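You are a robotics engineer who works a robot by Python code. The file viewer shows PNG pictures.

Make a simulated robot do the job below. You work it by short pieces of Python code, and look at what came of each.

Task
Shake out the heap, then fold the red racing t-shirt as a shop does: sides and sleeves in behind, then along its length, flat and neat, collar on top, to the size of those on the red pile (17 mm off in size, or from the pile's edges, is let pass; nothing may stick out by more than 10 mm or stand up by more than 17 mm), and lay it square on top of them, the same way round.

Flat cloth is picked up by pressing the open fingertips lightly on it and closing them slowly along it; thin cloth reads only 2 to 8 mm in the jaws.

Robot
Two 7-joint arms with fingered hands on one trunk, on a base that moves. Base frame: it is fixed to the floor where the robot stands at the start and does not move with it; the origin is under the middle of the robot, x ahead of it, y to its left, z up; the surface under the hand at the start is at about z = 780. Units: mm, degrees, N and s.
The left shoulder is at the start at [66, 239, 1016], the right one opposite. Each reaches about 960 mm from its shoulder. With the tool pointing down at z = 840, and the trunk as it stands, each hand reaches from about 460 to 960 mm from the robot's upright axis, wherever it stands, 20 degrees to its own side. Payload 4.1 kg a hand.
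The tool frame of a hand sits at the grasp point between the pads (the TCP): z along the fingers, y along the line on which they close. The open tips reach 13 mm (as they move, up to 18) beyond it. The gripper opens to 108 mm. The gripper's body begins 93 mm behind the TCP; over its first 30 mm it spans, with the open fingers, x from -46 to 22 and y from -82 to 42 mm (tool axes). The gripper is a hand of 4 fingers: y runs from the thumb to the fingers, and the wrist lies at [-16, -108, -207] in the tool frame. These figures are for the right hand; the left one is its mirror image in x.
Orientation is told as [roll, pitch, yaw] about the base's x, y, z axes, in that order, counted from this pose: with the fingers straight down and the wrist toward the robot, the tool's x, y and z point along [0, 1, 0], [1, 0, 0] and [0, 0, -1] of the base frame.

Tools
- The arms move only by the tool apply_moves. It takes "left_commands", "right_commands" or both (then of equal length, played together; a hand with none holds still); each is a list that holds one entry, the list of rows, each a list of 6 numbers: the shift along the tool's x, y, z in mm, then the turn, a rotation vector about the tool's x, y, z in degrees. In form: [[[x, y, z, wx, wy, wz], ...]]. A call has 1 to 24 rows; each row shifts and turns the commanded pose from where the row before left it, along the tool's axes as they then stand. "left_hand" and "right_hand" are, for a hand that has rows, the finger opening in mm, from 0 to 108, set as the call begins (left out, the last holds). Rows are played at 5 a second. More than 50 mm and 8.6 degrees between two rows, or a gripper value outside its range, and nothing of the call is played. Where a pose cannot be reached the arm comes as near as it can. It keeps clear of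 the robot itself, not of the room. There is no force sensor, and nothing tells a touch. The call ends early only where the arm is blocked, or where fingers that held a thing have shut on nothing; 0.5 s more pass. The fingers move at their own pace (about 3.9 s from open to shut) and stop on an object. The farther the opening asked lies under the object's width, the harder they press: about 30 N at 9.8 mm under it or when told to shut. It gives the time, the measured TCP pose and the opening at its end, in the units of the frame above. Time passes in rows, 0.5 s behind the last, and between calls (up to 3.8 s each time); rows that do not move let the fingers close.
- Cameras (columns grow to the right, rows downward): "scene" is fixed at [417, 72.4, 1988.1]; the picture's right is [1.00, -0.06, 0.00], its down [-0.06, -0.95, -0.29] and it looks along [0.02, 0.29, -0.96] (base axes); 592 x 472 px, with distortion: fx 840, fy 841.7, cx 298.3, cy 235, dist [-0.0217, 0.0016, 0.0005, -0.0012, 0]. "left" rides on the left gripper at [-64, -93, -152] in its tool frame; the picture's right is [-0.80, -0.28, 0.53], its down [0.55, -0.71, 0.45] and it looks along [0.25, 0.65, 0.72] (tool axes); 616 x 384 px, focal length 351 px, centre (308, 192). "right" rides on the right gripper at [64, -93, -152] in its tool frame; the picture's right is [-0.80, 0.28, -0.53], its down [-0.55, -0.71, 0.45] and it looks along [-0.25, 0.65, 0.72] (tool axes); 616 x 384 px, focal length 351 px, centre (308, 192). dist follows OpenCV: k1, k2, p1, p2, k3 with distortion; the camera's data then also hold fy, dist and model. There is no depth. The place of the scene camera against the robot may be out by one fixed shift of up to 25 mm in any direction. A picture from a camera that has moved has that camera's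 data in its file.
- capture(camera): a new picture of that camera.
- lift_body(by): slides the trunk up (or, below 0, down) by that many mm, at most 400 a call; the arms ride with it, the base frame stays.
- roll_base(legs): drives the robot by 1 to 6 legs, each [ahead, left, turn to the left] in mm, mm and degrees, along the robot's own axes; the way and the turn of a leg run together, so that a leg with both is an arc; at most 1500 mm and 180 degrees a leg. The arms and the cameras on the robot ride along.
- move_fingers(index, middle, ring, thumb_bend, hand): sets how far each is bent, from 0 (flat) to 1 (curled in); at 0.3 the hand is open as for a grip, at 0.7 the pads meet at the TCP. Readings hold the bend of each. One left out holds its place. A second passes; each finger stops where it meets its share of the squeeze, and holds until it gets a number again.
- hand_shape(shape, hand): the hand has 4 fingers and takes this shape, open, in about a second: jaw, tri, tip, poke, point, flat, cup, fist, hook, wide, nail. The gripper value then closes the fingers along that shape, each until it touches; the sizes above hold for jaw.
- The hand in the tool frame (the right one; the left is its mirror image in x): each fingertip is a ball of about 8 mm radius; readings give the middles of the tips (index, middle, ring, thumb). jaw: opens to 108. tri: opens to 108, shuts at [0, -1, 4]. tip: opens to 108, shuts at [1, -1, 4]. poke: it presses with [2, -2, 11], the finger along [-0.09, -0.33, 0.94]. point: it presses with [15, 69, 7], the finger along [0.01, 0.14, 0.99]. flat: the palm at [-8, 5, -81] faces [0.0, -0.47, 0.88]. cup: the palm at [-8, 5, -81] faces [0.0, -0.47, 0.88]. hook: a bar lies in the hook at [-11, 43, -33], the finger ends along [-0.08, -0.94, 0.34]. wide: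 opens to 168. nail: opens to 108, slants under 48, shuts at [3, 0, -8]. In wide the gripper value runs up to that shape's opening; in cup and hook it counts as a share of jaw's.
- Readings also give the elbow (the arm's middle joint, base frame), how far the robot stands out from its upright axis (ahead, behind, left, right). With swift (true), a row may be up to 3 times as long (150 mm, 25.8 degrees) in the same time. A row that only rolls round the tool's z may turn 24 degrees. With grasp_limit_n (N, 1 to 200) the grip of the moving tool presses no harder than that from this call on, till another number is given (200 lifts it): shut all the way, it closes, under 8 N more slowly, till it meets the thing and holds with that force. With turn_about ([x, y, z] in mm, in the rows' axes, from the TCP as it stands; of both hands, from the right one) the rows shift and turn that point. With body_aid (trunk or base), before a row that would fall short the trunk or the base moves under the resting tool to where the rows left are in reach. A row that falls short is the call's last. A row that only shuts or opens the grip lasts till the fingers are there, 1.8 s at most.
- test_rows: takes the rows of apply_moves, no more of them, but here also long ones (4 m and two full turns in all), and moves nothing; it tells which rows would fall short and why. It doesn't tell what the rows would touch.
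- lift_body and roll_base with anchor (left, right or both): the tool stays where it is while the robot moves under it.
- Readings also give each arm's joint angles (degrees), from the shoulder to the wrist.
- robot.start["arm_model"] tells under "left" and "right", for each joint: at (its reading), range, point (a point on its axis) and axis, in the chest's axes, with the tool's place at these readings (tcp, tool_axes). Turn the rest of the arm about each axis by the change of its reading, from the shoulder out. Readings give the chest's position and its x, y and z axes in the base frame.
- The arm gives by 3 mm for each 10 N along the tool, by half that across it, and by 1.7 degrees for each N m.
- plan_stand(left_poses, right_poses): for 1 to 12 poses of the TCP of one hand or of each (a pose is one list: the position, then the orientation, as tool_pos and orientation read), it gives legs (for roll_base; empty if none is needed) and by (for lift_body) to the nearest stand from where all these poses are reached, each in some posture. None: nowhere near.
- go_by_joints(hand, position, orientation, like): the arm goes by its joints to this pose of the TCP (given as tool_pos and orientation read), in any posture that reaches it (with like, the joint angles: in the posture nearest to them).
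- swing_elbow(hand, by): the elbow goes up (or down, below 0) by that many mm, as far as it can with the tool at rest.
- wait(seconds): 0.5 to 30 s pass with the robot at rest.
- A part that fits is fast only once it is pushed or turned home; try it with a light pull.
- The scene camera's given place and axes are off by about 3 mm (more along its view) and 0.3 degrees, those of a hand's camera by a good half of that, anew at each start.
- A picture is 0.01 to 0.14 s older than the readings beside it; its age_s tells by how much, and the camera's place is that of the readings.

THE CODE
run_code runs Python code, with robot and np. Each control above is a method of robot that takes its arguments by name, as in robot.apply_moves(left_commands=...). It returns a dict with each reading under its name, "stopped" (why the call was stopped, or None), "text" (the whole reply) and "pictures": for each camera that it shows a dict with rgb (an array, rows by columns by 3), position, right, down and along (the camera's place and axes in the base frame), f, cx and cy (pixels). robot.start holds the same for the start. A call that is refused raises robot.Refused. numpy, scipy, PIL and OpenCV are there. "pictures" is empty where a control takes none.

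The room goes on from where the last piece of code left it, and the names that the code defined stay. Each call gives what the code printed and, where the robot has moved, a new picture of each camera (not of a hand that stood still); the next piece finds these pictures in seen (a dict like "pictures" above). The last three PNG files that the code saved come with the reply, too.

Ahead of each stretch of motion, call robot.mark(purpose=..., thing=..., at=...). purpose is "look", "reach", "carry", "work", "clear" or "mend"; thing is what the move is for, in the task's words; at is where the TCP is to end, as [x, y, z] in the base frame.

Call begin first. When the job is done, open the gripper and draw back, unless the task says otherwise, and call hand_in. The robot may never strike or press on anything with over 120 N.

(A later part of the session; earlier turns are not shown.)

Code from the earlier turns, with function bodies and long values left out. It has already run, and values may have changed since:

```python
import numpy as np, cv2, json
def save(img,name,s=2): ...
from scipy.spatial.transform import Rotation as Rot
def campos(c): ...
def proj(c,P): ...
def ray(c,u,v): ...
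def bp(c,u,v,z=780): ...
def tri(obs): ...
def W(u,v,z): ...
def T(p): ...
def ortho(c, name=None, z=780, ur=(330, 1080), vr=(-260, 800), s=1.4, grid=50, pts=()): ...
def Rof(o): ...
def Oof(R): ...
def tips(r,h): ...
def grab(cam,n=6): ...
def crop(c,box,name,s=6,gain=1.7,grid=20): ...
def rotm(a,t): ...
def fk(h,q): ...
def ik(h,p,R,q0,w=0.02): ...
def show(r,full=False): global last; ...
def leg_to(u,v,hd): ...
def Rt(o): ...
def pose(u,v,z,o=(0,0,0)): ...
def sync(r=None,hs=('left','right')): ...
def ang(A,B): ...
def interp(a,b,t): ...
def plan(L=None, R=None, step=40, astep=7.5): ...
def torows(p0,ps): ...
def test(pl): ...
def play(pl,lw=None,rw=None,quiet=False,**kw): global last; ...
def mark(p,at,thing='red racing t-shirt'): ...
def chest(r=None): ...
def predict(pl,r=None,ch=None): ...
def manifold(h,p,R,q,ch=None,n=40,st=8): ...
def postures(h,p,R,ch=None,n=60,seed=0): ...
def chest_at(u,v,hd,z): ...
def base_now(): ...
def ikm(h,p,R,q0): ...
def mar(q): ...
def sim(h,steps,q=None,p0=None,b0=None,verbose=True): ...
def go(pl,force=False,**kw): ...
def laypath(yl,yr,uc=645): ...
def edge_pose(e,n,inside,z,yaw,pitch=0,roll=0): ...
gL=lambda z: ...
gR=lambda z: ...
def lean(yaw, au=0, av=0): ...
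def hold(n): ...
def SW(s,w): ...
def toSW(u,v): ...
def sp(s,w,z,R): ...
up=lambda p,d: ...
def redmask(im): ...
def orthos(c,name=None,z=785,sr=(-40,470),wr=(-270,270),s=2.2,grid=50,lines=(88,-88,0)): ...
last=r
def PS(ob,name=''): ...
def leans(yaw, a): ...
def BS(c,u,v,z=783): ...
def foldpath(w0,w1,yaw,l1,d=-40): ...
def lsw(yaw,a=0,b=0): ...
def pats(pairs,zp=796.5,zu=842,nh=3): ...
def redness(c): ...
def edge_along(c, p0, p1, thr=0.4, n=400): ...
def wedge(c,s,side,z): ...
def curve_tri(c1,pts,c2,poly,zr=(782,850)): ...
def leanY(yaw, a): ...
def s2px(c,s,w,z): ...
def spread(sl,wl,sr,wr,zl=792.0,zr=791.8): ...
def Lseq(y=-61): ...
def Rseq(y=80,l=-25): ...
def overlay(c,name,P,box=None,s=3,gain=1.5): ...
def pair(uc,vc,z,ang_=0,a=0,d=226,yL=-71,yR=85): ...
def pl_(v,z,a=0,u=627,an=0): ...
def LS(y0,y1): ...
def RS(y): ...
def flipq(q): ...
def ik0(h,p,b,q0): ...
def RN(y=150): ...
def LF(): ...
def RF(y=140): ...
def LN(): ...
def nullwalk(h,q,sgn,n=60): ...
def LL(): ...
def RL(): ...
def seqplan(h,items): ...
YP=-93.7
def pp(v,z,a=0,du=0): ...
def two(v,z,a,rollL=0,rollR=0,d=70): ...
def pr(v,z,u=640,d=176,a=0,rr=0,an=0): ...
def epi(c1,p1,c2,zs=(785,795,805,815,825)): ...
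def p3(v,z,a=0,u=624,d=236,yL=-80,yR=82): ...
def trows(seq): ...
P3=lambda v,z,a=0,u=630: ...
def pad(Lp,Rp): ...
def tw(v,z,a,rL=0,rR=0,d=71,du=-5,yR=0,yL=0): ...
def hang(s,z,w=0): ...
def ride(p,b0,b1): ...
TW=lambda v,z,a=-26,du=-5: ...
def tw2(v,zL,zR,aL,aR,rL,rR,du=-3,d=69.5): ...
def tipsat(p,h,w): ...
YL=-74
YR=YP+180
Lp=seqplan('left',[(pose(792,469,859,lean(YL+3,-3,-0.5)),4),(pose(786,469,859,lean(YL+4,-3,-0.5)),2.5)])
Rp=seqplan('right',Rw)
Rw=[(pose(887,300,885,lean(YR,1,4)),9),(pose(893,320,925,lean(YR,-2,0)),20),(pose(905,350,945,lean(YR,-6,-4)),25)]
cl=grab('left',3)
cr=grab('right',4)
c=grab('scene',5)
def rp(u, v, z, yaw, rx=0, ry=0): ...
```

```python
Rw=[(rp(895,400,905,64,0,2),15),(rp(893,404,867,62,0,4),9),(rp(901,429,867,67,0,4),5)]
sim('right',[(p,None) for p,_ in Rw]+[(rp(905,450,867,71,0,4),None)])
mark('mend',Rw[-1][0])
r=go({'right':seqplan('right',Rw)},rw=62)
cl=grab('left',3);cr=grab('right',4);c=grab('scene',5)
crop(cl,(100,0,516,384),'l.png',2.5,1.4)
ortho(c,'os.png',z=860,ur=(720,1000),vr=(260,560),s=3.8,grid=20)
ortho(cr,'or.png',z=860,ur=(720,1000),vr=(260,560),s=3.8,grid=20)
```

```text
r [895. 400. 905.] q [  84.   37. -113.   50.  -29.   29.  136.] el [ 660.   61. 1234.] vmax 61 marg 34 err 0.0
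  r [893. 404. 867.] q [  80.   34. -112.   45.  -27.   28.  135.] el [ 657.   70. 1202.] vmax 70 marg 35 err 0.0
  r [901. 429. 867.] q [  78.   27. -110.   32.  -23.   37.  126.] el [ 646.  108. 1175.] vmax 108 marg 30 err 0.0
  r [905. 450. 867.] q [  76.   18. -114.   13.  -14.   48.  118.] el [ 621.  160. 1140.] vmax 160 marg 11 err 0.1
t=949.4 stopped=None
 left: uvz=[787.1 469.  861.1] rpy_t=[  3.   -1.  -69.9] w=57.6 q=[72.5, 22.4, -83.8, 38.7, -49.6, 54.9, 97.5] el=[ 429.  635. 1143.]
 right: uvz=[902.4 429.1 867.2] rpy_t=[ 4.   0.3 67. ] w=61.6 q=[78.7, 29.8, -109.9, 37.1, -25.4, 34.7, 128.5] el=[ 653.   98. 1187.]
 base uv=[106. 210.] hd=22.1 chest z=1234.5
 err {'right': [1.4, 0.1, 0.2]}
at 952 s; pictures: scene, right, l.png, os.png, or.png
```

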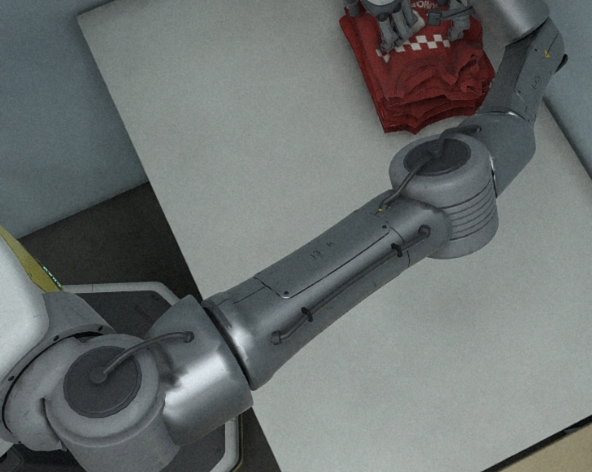

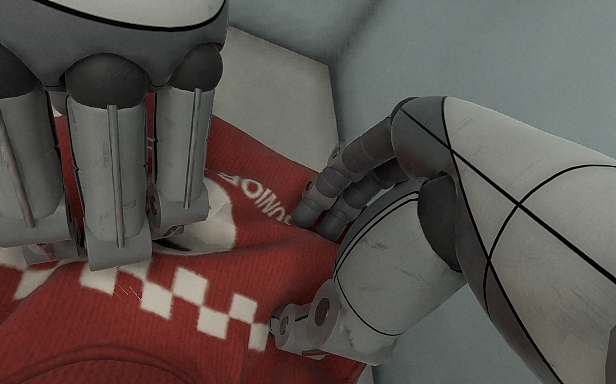

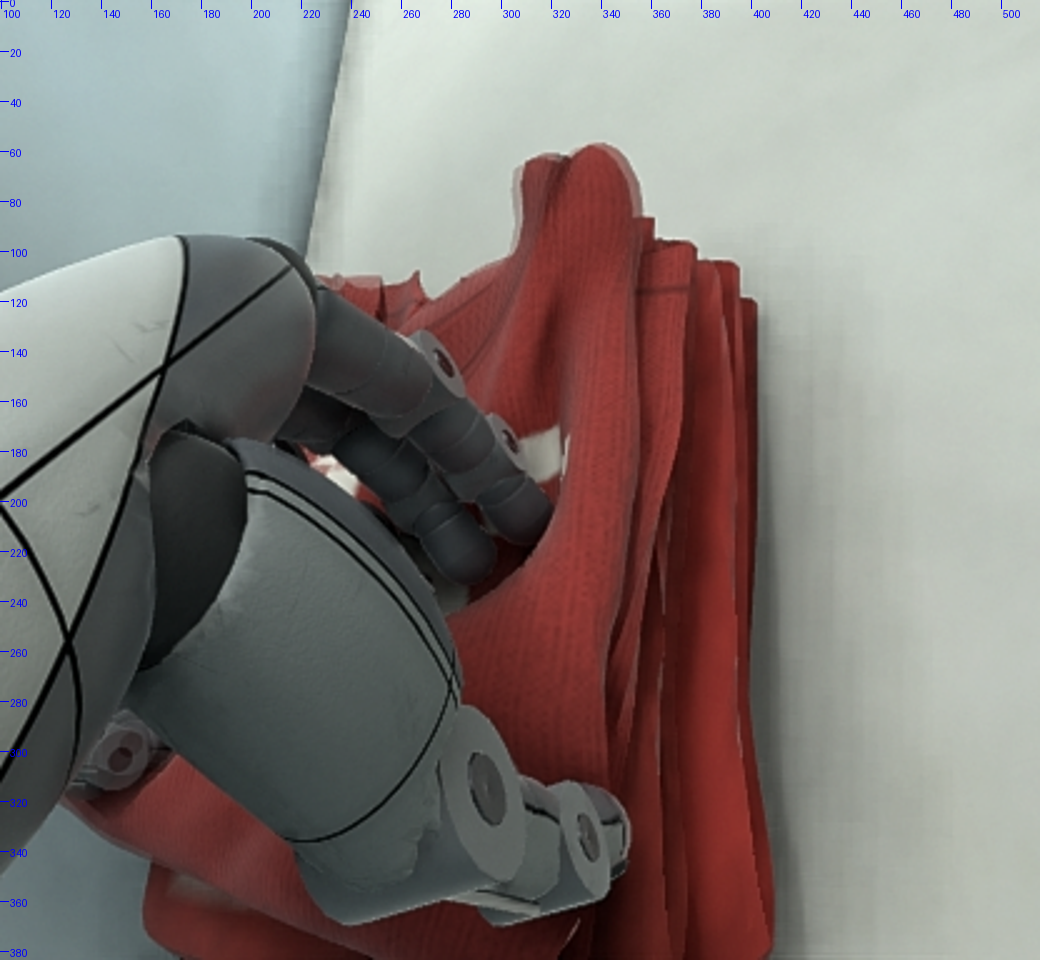

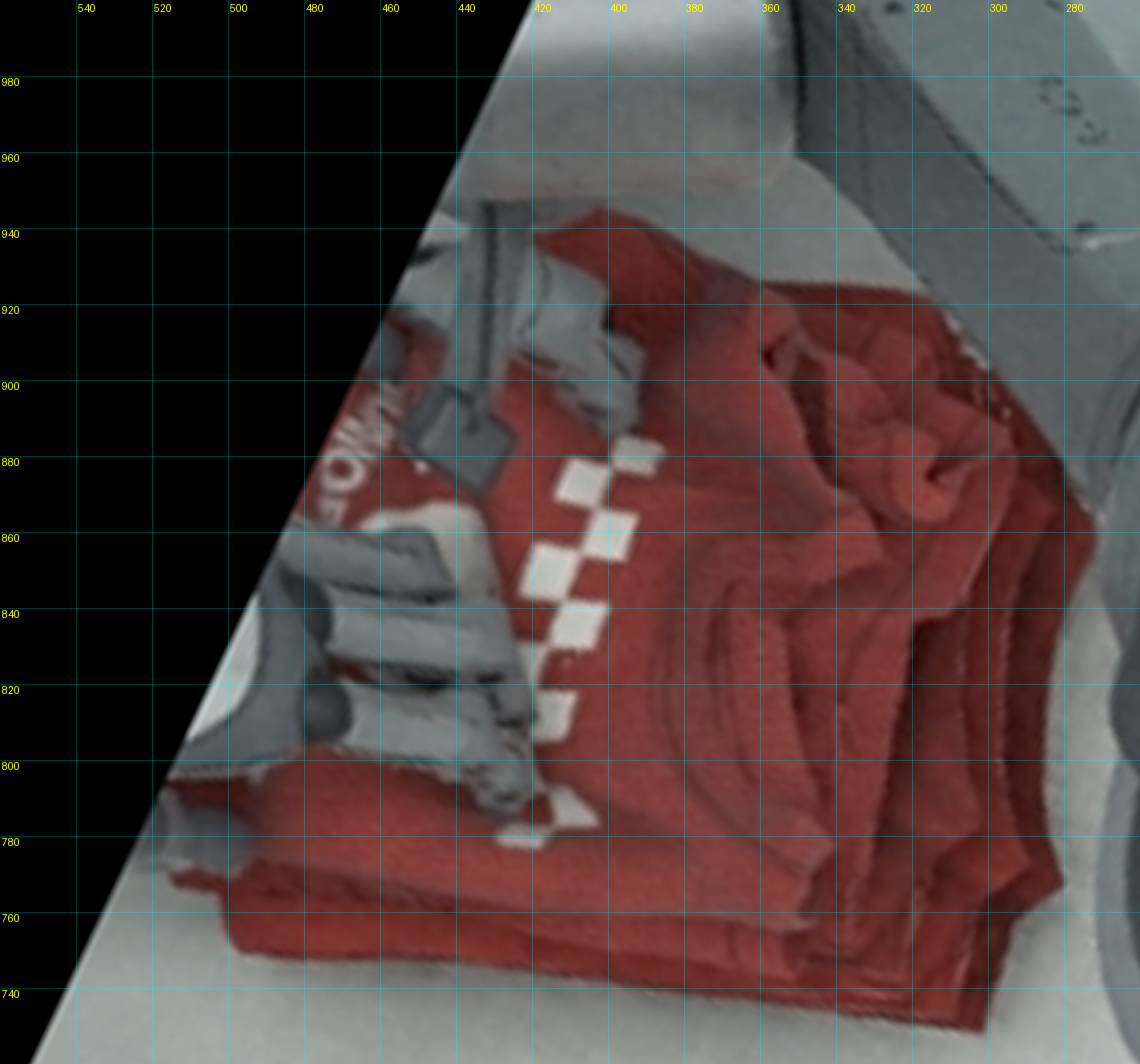

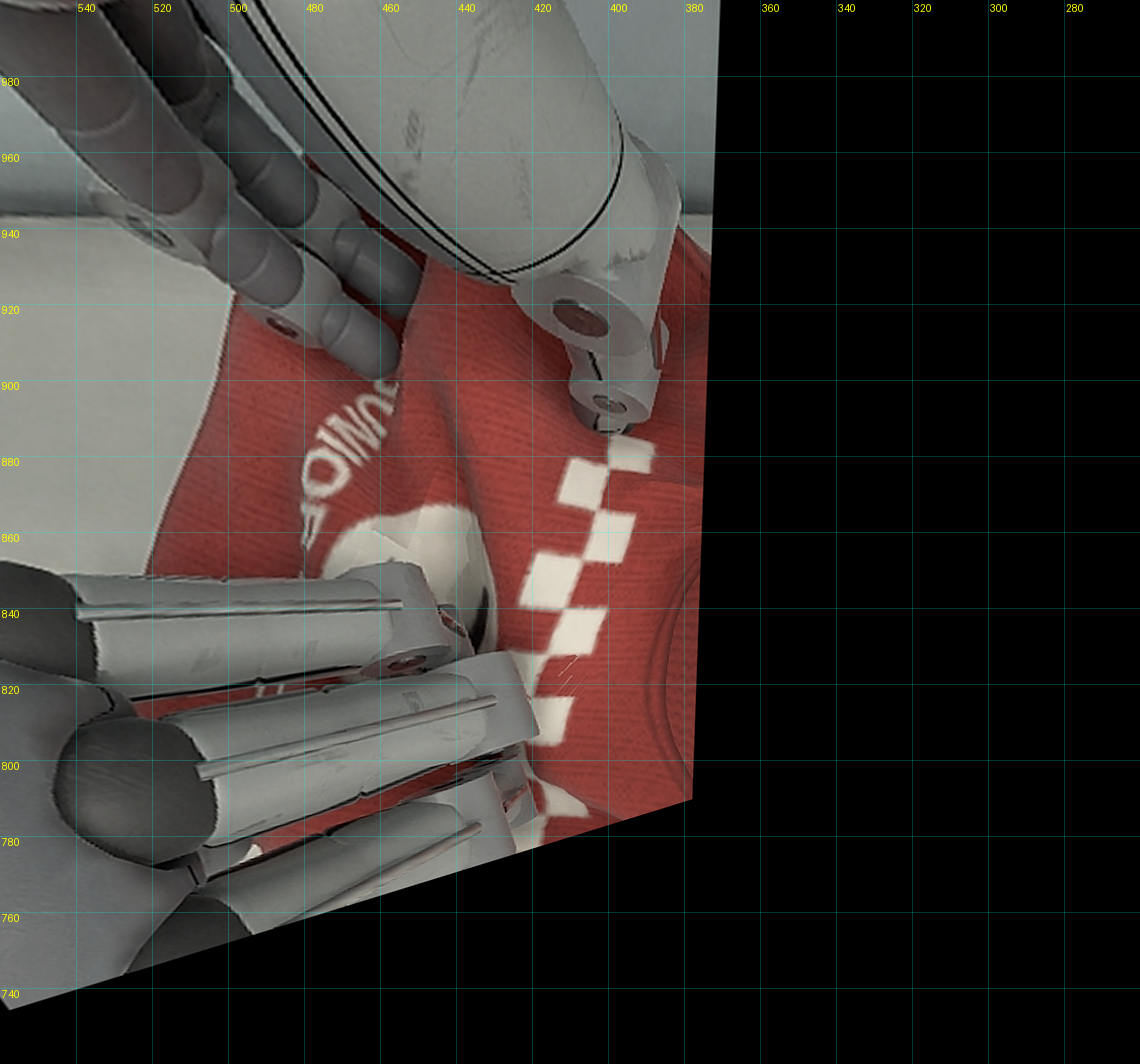

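```python
Rw=[(rp(900,430,861,66,3,4),3),(rp(897,451,861,66,3,4),4)]
sim('right',[(p,None) for p,_ in Rw]);print(tipsat(Rw[-1][0],'right',62))
mark('mend',Rw[-1][0])
r=go({'right':seqplan('right',Rw)})
cl=grab('left',3);cr=grab('right',4);c=grab('scene',5)
crop(cl,(50,0,466,384),'l.png',2.5,1.4)
ortho(c,'os.png',z=860,ur=(720,1000),vr=(260,560),s=3.8,grid=20)
crop(cr,(100,50,450,384),'r.png',3,1.4)
```

```text
r [900. 430. 861.] q [  78.   24. -112.   27.  -24.   40.  129.] el [ 640.  125. 1169.] vmax 125 marg 25 err 0.0
  r [897. 451. 861.] q [  77.   20. -113.   21.  -22.   43.  129.] el [ 630.  150. 1158.] vmax 150 marg 19 err 0.0
[[904. 490. 856.]
 [922. 482. 854.]
 [938. 475. 857.]
 [884. 414. 860.]]
t=954.0 stopped=None
 left: uvz=[786.9 469.2 861.1] rpy_t=[  3.   -1.  -69.9] w=57.6 q=[72.5, 22.3, -83.8, 38.6, -49.6, 55.0, 97.4] el=[ 429.  635. 1143.]
 right: uvz=[900.7 451.4 863.3] rpy_t=[ 4.   2.9 66.1] w=38.2 q=[79.1, 23.3, -112.9, 27.4, -24.3, 39.6, 131.0] el=[ 641.  138. 1174.]
 base uv=[106. 210.] hd=22.1 chest z=1234.5
 err {'right': [3.7, 0.4, 2.3]}
at 961 s; pictures: scene, right, l.png, os.png, r.png
```

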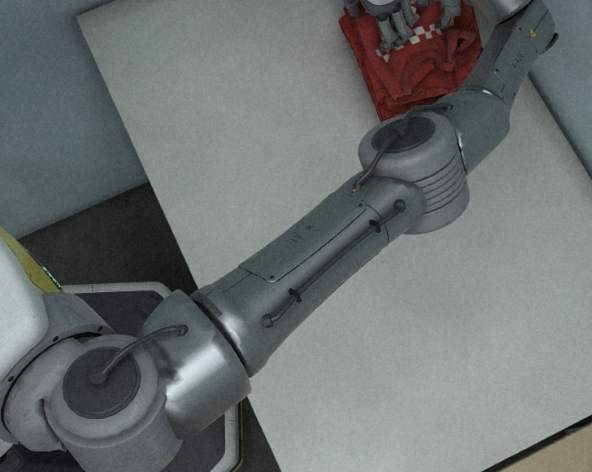

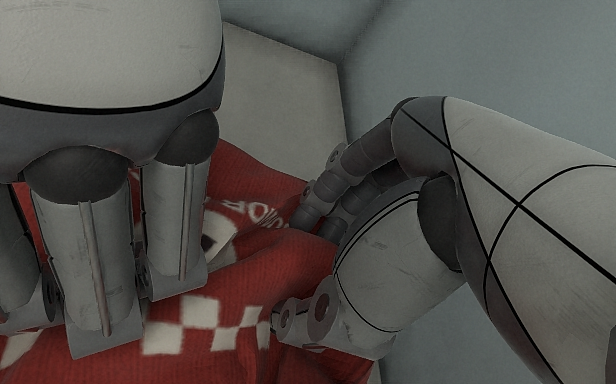

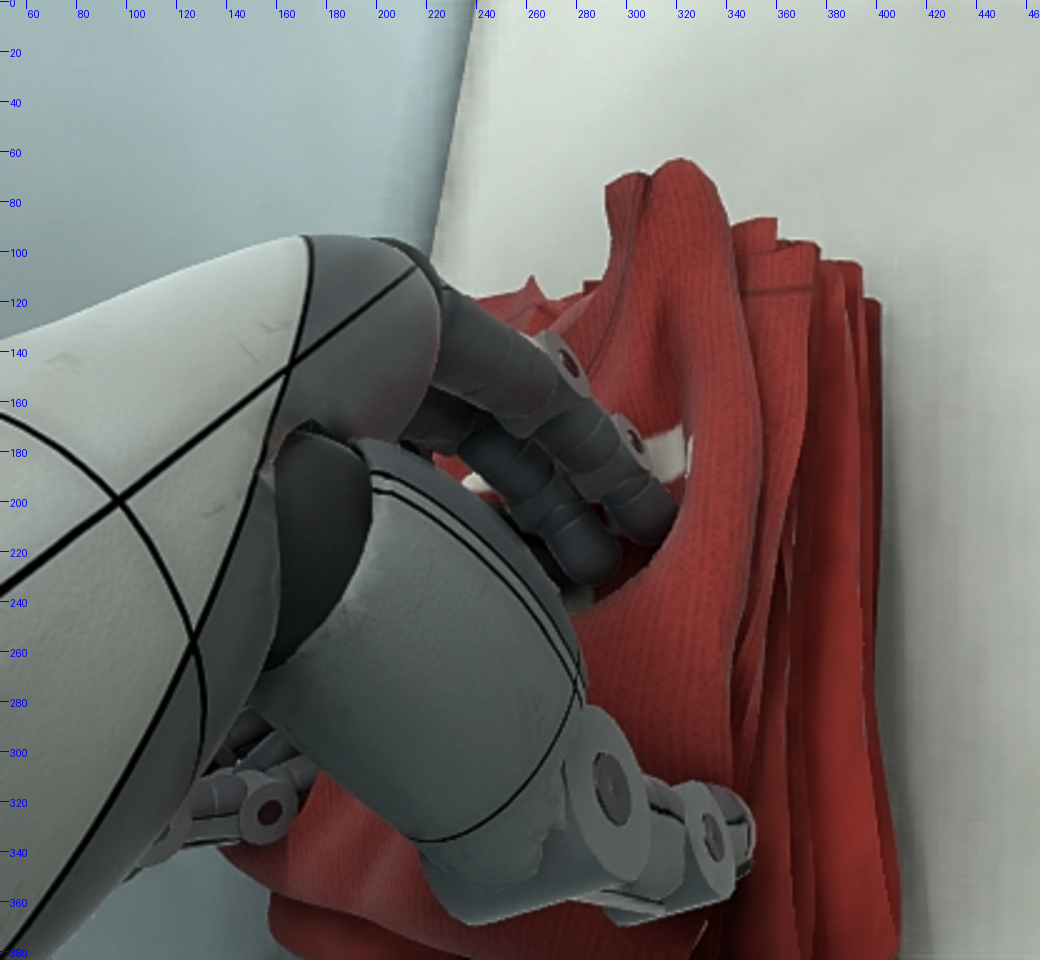

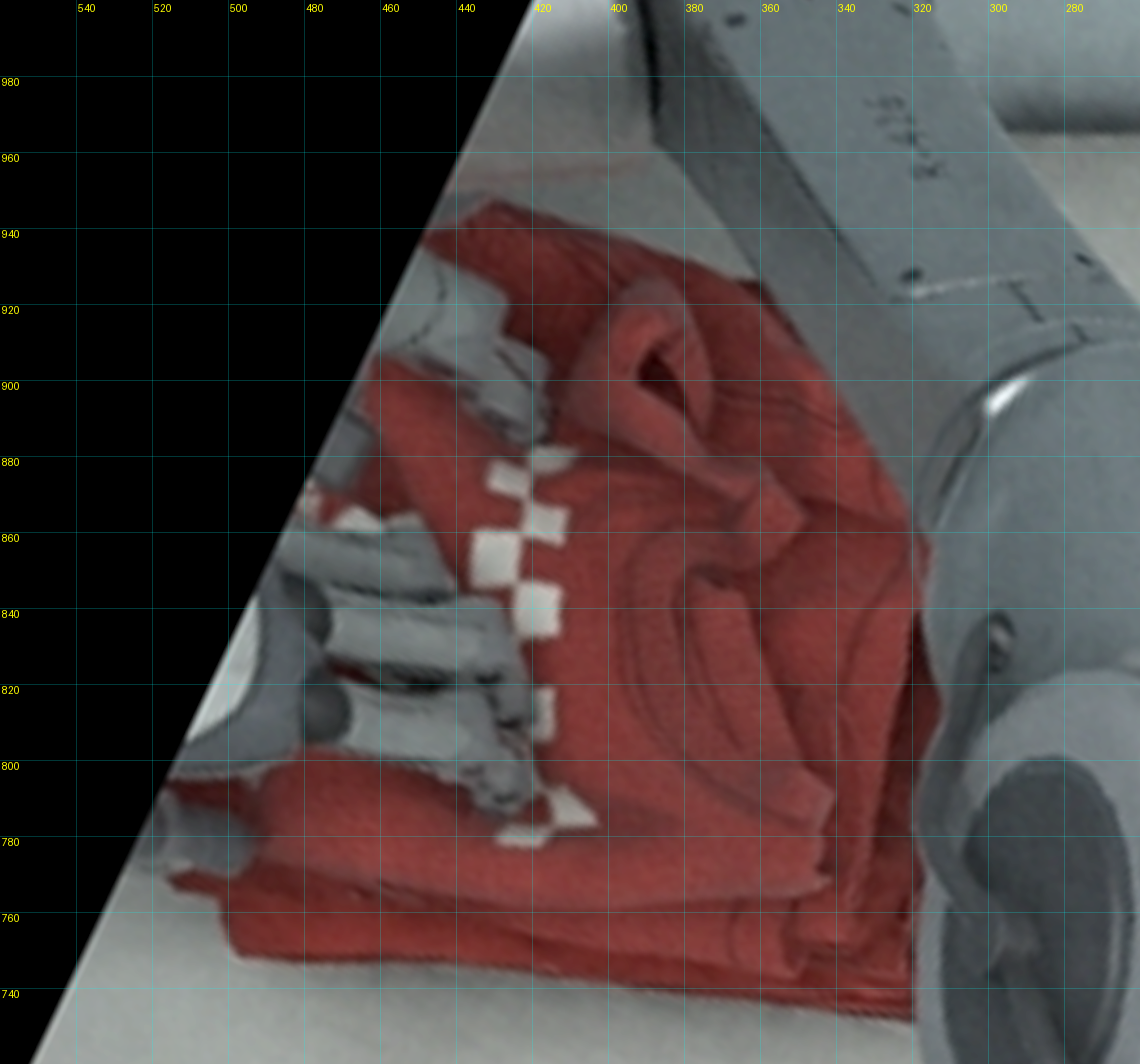

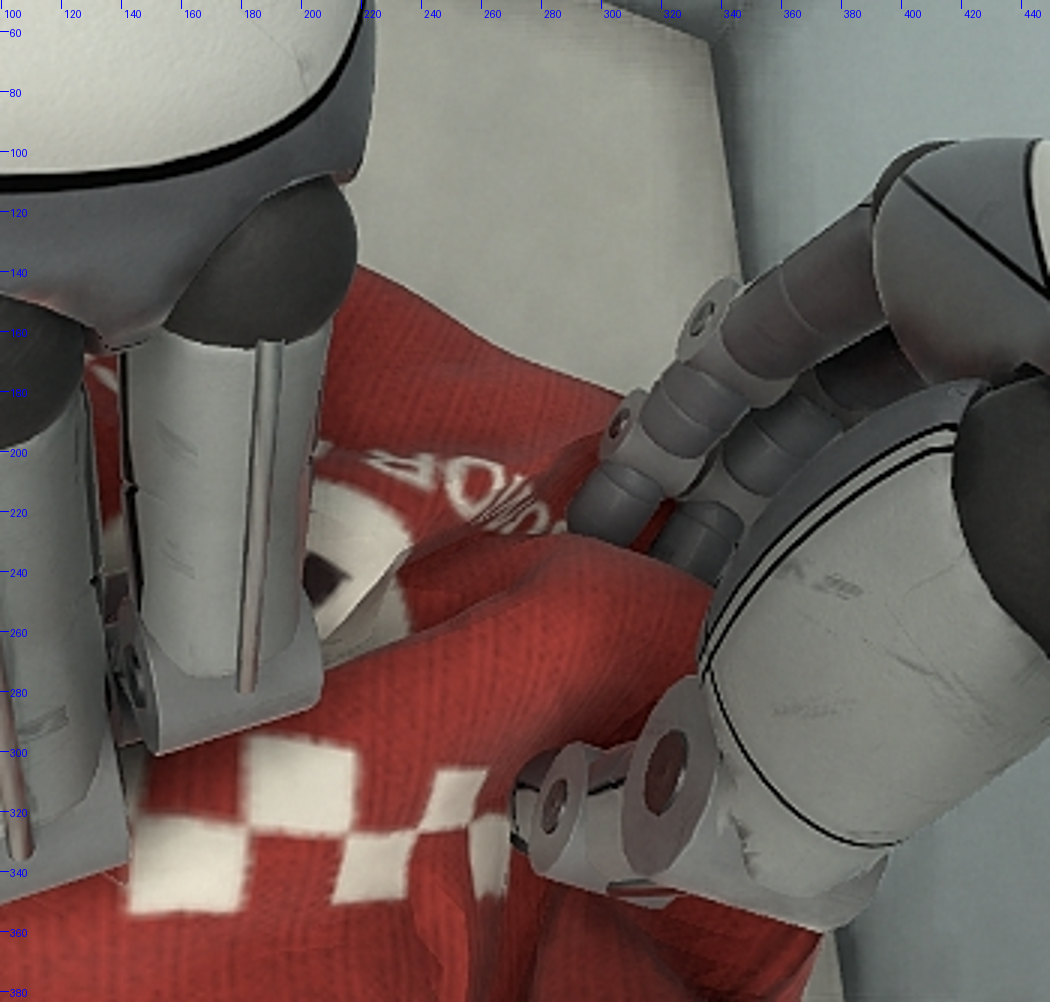

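```python
Rw=[(rp(897,451,870,66,3,4),3),(rp(897,449,895,67,2,3),12),(pose(903,405,945,lean(80,-5,-3)),25),(pose(905,365,960,lean(YR,-6,-4)),25)]
Lw=[(None,4),(pose(786,469,885,lean(YL+4,-3,-1)),9),(pose(775,490,945,lean(-82,-6,-10)),20)]
sim('left',[(p,None) for p,_ in Lw if p is not None])
mark('mend',Rw[-1][0])
r=go(pad(seqplan('left',Lw),seqplan('right',Rw)))
cl=grab('left',3);cr=grab('right',4);c=grab('scene',5)
crop(cl,(100,50,516,384),'l.png',3,1.4)
ortho(c,'os.png',z=860,ur=(720,1000),vr=(260,560),s=3.8,grid=20)
crop(cr,(0,50,400,384),'r.png',3,1.4)
```

```text
l [786. 469. 885.] q [ 74.  23. -84.  38. -50.  57.  99.] el [ 432.  633. 1157.] vmax 633 marg 36 err 0.0
  l [775. 490. 945.] q [ 82.  27. -87.  45. -55.  63.  96.] el [ 435.  648. 1214.] vmax 648 marg 40 err 0.0
t=965.8 stopped=None
 left: uvz=[775.4 489.7 944.4] rpy_t=[  7.4   8.9 -81.3] w=68.4 q=[83.3, 28.7, -89.4, 48.8, -53.1, 60.6, 97.7] el=[ 433.  659. 1223.]
 right: uvz=[906.6 365.3 960.3] rpy_t=[-5.6 -4.4 86.8] w=61.6 q=[81.8, 46.2, -100.8, 54.8, -30.4, 38.6, 108.4] el=[ 664.    5. 1245.]
 base uv=[106. 210.] hd=22.1 chest z=1233.0
 err {'left': [0.4, -0.3, -0.6], 'right': [1.6, 0.3, 0.3]}
at 966 s; pictures: scene, right, left, l.png, os.png, r.png
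```

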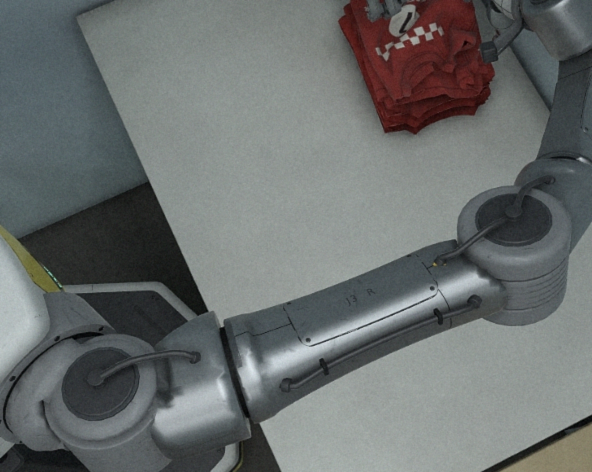

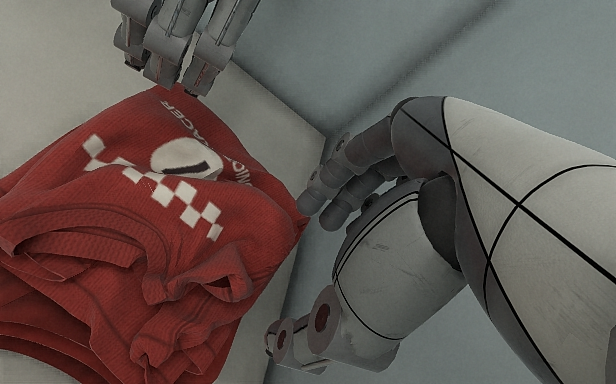

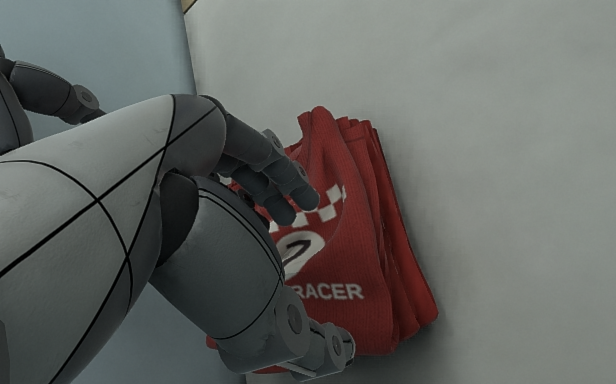

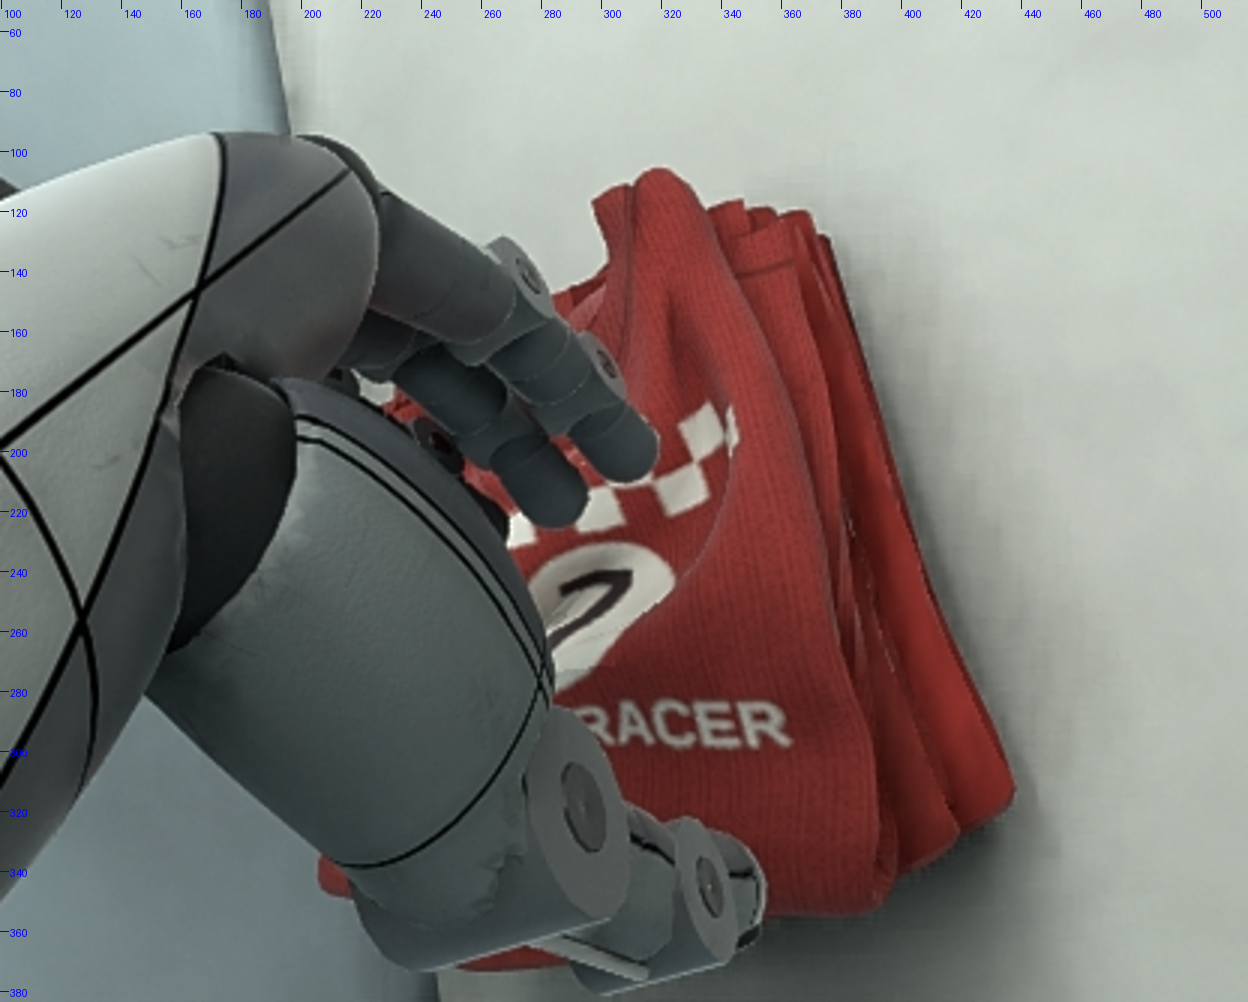

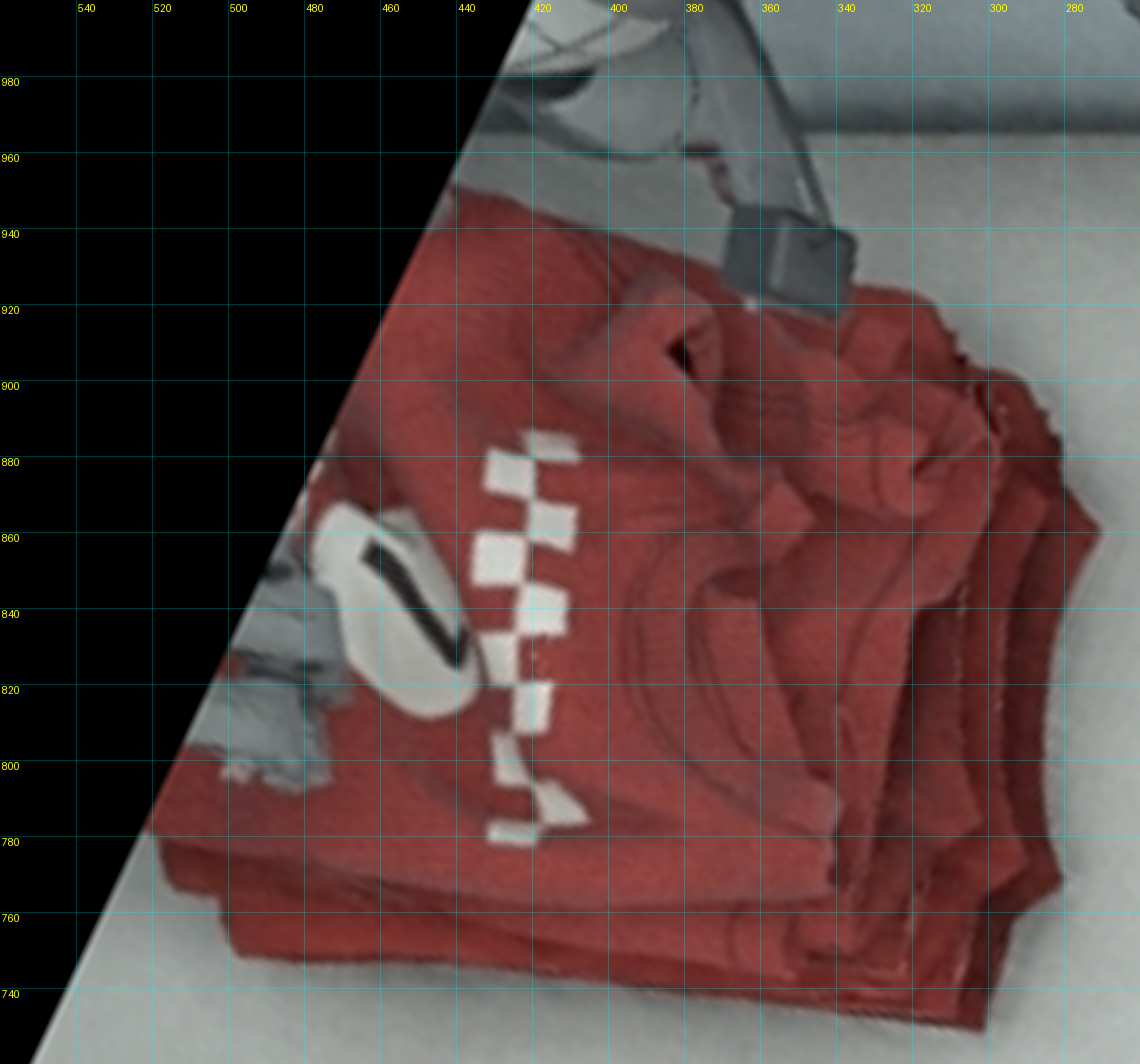

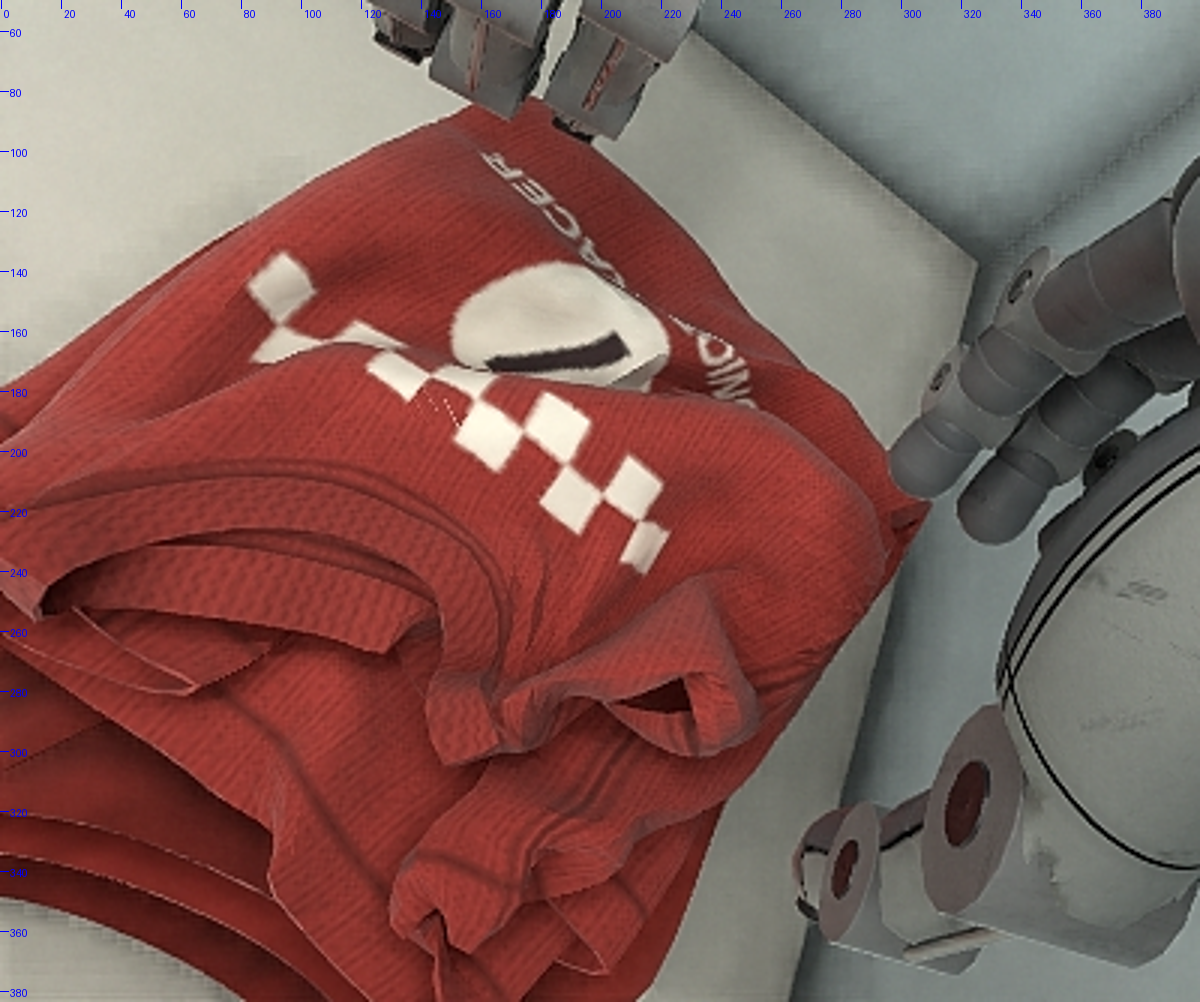

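```python
cl=grab('left',6);cr=grab('right',6);c=grab('scene',10)
crop(c,(330,0,510,140),'s.png',7,1.6)
crop(cl,(270,90,450,370),'l.png',4.5,1.7)
crop(cr,(0,190,280,384),'r.png',5,1.7)
```

```text
at 966 s; pictures: s.png, l.png, r.png
```

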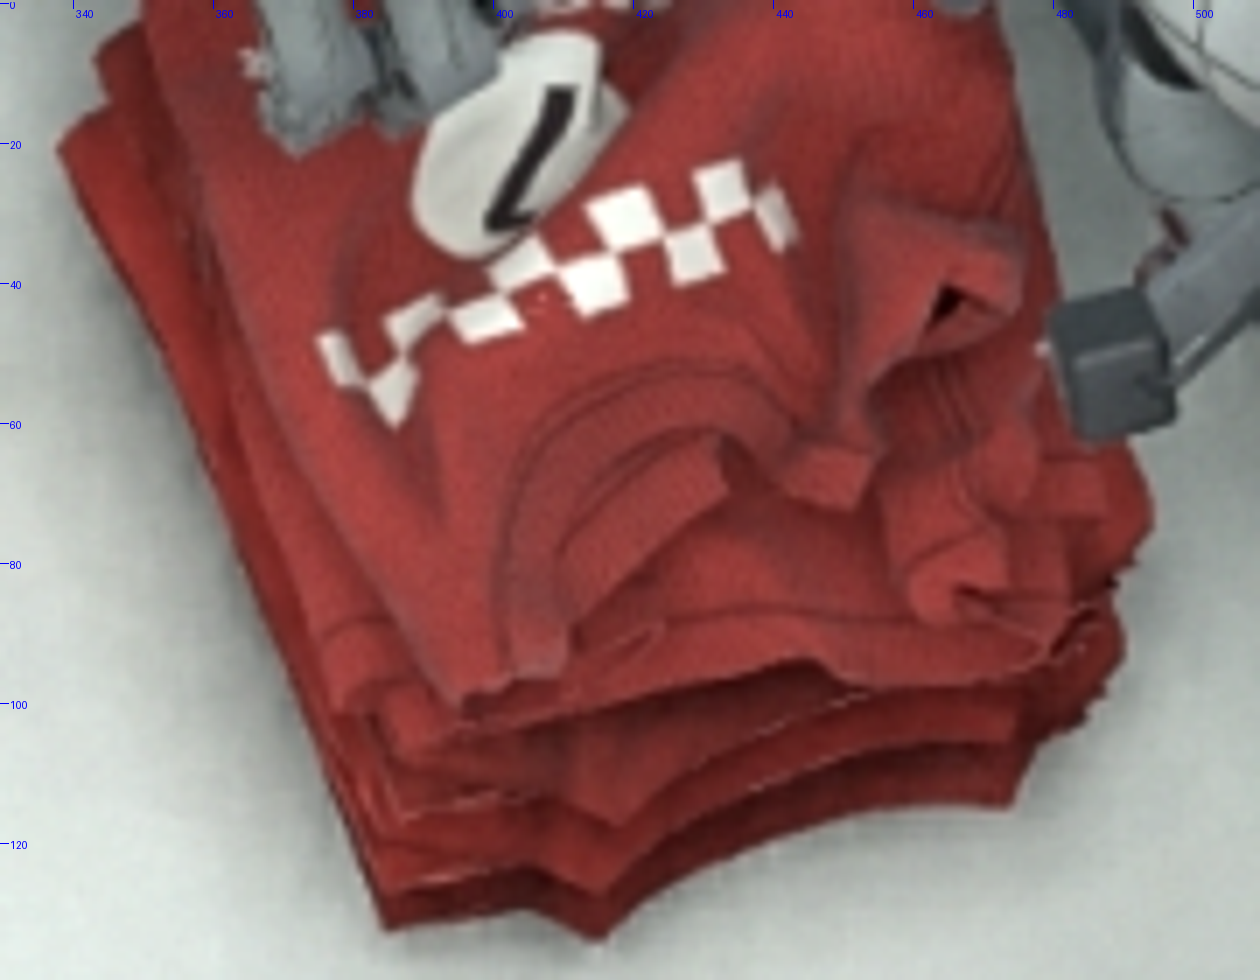

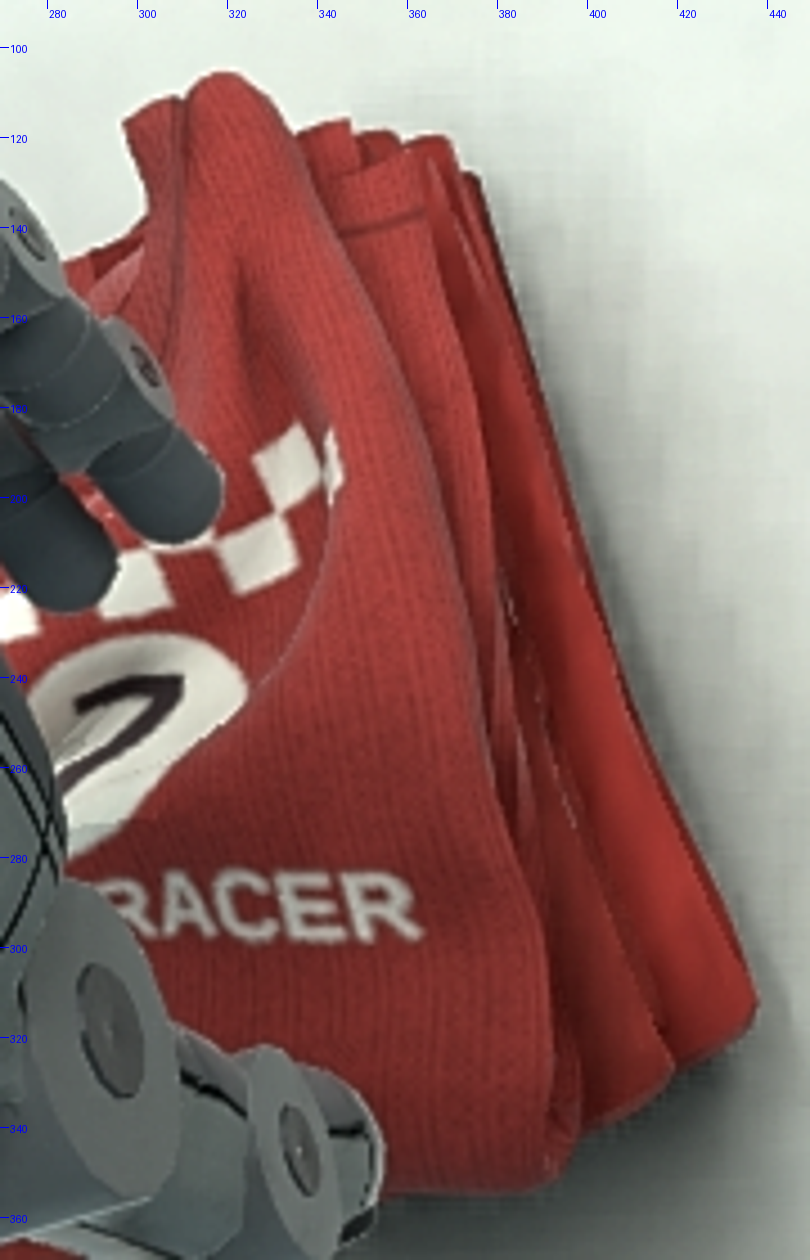

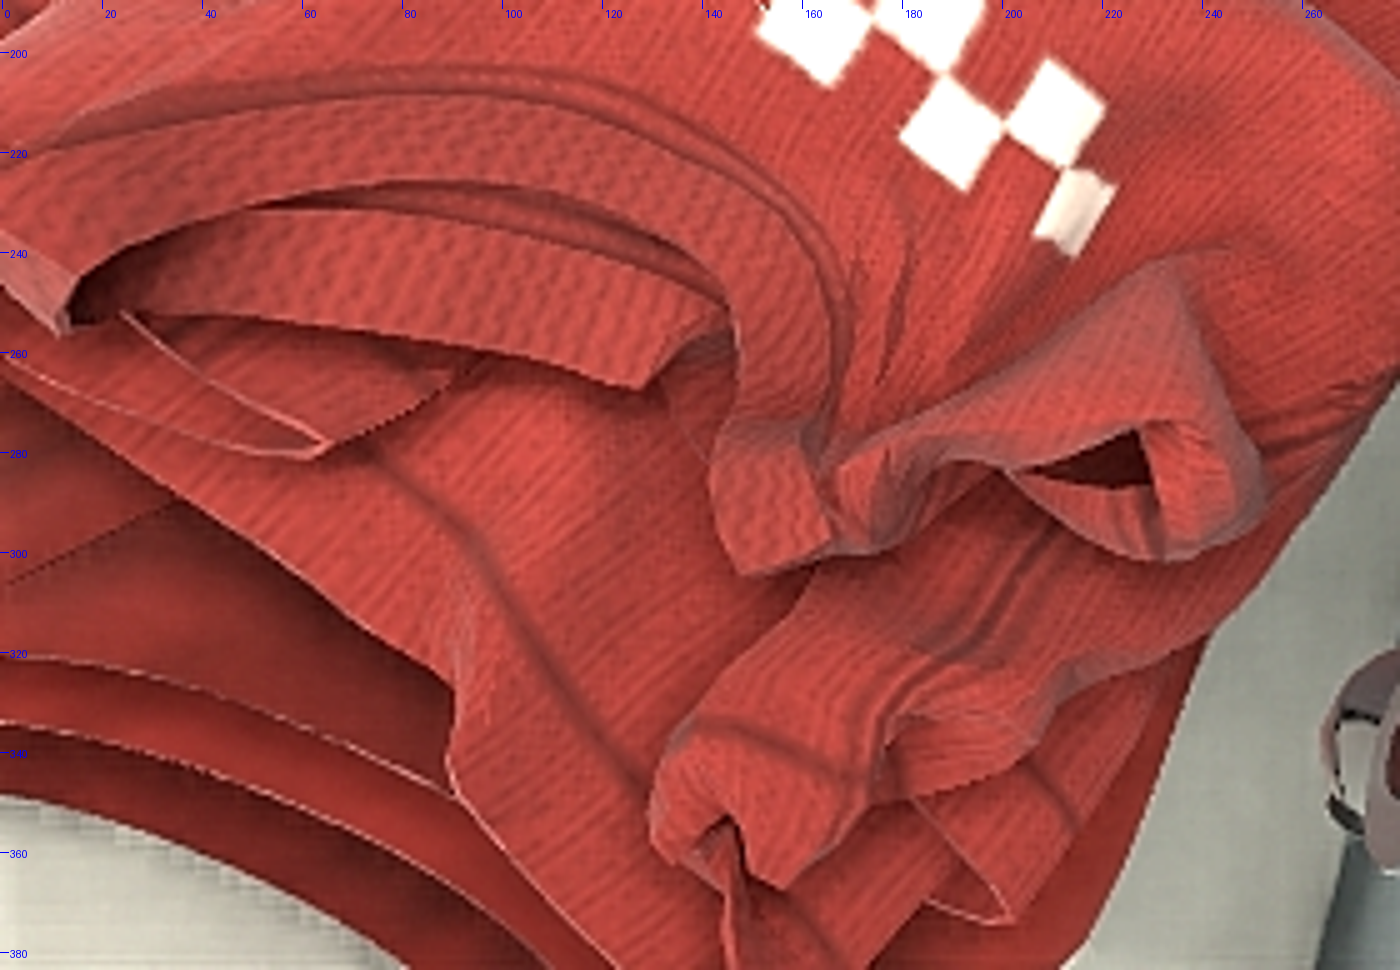

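```python
for nm,pts in dict(pileNearFold=[(c,343,8),(cl,419,326)],pileLow=[(c,337.5,21),(cl,438,312)],hemNear=[(c,377.5,101.5),(cl,361,123)],hemNear2=[(c,387,107),(cl,347,116)],
   nearSh=[(c,395,101),(cl,320,106)],nearTip=[(c,410,95),(cl,297,116),(cr,13,256)],farTip=[(c,452,72),(cr,148,304)],loopIn=[(c,466,40.5),(cr,227,276)],loopApex=[(c,453,28),(cr,234,241)],hemFarCorner=[(c,487,73),(cr,202,374)],curl=[(c,466,83),(cr,146,353)],
   sqA=[(c,435.5,22.5),(cr,209,201)],sqB=[(c,413,29),(cr,171,194)],sq0=[(c,377,47),(cr,93,133)],seven=[(c,399,32),(cl,310,240),(cr,161,171)],flapTip=[(c,424,89),(cr,65,278)],R=[(c,366,11),(cl,363,298),(cr,160,101)]).items():
    PS(pts,nm)
for z in (845,855,865):print(z,T(bp(cl,394,350,z)).round(0),T(bp(cr,310,217,z)).round(0),T(bp(cr,176,82,z)).round(0),T(bp(cr,260,170,z)).round(0))
```

```text
pileNearFold [629.5 193.6] [772.7 526.7 835.7] [[-0.5, 0.3], [-1.3, 0.4]]
pileLow [624.1 181.8] [761.3 520.5 815.1] [[-0.3, 0.2], [-0.8, 0.2]]
hemNear [461.1 156.7] [746.8 356.2 845.3] [[0.3, -0.1], [0.4, -0.2]]
hemNear2 [445.9 164.4] [755.4 341.6 846.6] [[0.4, -0.2], [0.6, -0.3]]
nearSh [439.5 173.3] [764.7 335.8 872. ] [[1.6, -1.0], [2.7, -1.3]]
nearTip [436.2 196.7] [788.2 334.  876.5] [[1.7, -1.6], [2.0, 0.2], [-5.6, 0.5]]
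farTip [442.  271.3] [862.4 344.5 866.6] [[-0.4, -0.7], [-0.8, 2.0]]
loopIn [454.6 293.2] [883.4 358.5 920.3] [[0.2, -0.5], [-1.4, 0.6]]
loopApex [489.  297.3] [885.2 393.2 901. ] [[0.4, -0.7], [-1.7, 0.3]]
hemFarCorner [422.  328.5] [920.8 328.3 842.1] [[0.5, -0.0], [-0.7, -0.7]]
curl [420.  285.5] [877.9 323.6 853.5] [[-0.2, -0.1], [0.1, 0.7]]
sqA [502.1 271.3] [858.4 404.5 912.3] [[-0.5, 1.4], [3.3, -0.9]]
sqB [526.9 255.2] [840.8 428.3 866. ] [[-0.4, 3.0], [5.6, -2.8]]
sq0 [525.2 190. ] [775.9 422.3 880. ] [[0.0, -0.2], [-0.4, 0.2]]
seven [539.  238.6] [823.4 439.3 861.5] [[-0.3, 0.1], [-0.7, 0.3], [-0.3, 0.2]]
flapTip [442.  224.1] [815.3 341.5 856.1] [[-0.4, -0.6], [-0.9, 1.8]]
R [598.3 211.9] [793.  496.7 863. ] [[-2.1, -1.9], [-0.8, -3.6], [1.2, 3.7]]
845 [792. 536. 845.] [973. 506. 845.] [787. 552. 845.] [901. 520. 845.]
855 [788. 537. 855.] [967. 496. 855.] [789. 540. 855.] [898. 510. 855.]
865 [784. 537. 865.] [961. 487. 865.] [790. 529. 865.] [895. 500. 865.]
at 966 s; pictures: none, as the robot has not moved
```

```python
crA=cr;clA=cl;cA=c
Lw=[pose(772,390,965,lean(-88,-4,-22)),pose(770,305,940,lean(YP,-2,-35))]
Rw=[pose(903,350,968,lean(YR,-3,-16)),pose(900,335,965,lean(YR,0,-28))]
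sim('left',[(p,None) for p in Lw]);sim('right',[(p,None) for p in Rw])
mark('mend',Lw[-1])
r=go(plan(L=Lw,R=Rw,step=28,astep=6),lw=46,rw=50)
cl=grab('left',4);cr=grab('right',6);c=grab('scene',4)
crop(cr,(0,100,400,384),'r.png',3.4,1.6)
crop(cl,(150,150,550,384),'l.png',3,1.5)
```

```text
l [772. 390. 965.] q [ 92.  15. -96.  42. -57.  66. 106.] el [ 474.  558. 1254.] vmax 609 marg 38 err 0.0
  l [770. 305. 940.] q [  94.  -10. -103.   12.  -59.   80.  102.] el [ 480.  399. 1212.] vmax 492 marg 10 err 0.0
  r [903. 350. 968.] q [ 73.  48. -90.  54. -22.  41.  97.] el [ 655.  -29. 1202.] vmax -29 marg 52 err 0.0
  r [900. 335. 965.] q [ 63.  49. -79.  54. -14.  45.  86.] el [ 642.  -54. 1156.] vmax -54 marg 52 err 0.0
t=968.6 stopped=None
 left: uvz=[770.9 304.  939.7] rpy_t=[ -0.1  34.8 -93.4] w=46.4 q=[95.7, -6.3, -102.7, 21.0, -59.4, 76.9, 106.4] el=[ 486.  421. 1228.]
 right: uvz=[902.3 334.4 964.9] rpy_t=[  2.1 -27.7  86. ] w=49.3 q=[63.5, 50.7, -78.5, 56.8, -14.7, 43.6, 87.1] el=[ 645.  -61. 1161.]
 base uv=[106. 210.] hd=22.1 chest z=1233.0
 err {'left': [0.9, -1.0, -0.3], 'right': [2.3, -0.6, -0.1]}
at 969 s; pictures: scene, right, left, r.png, l.png
```

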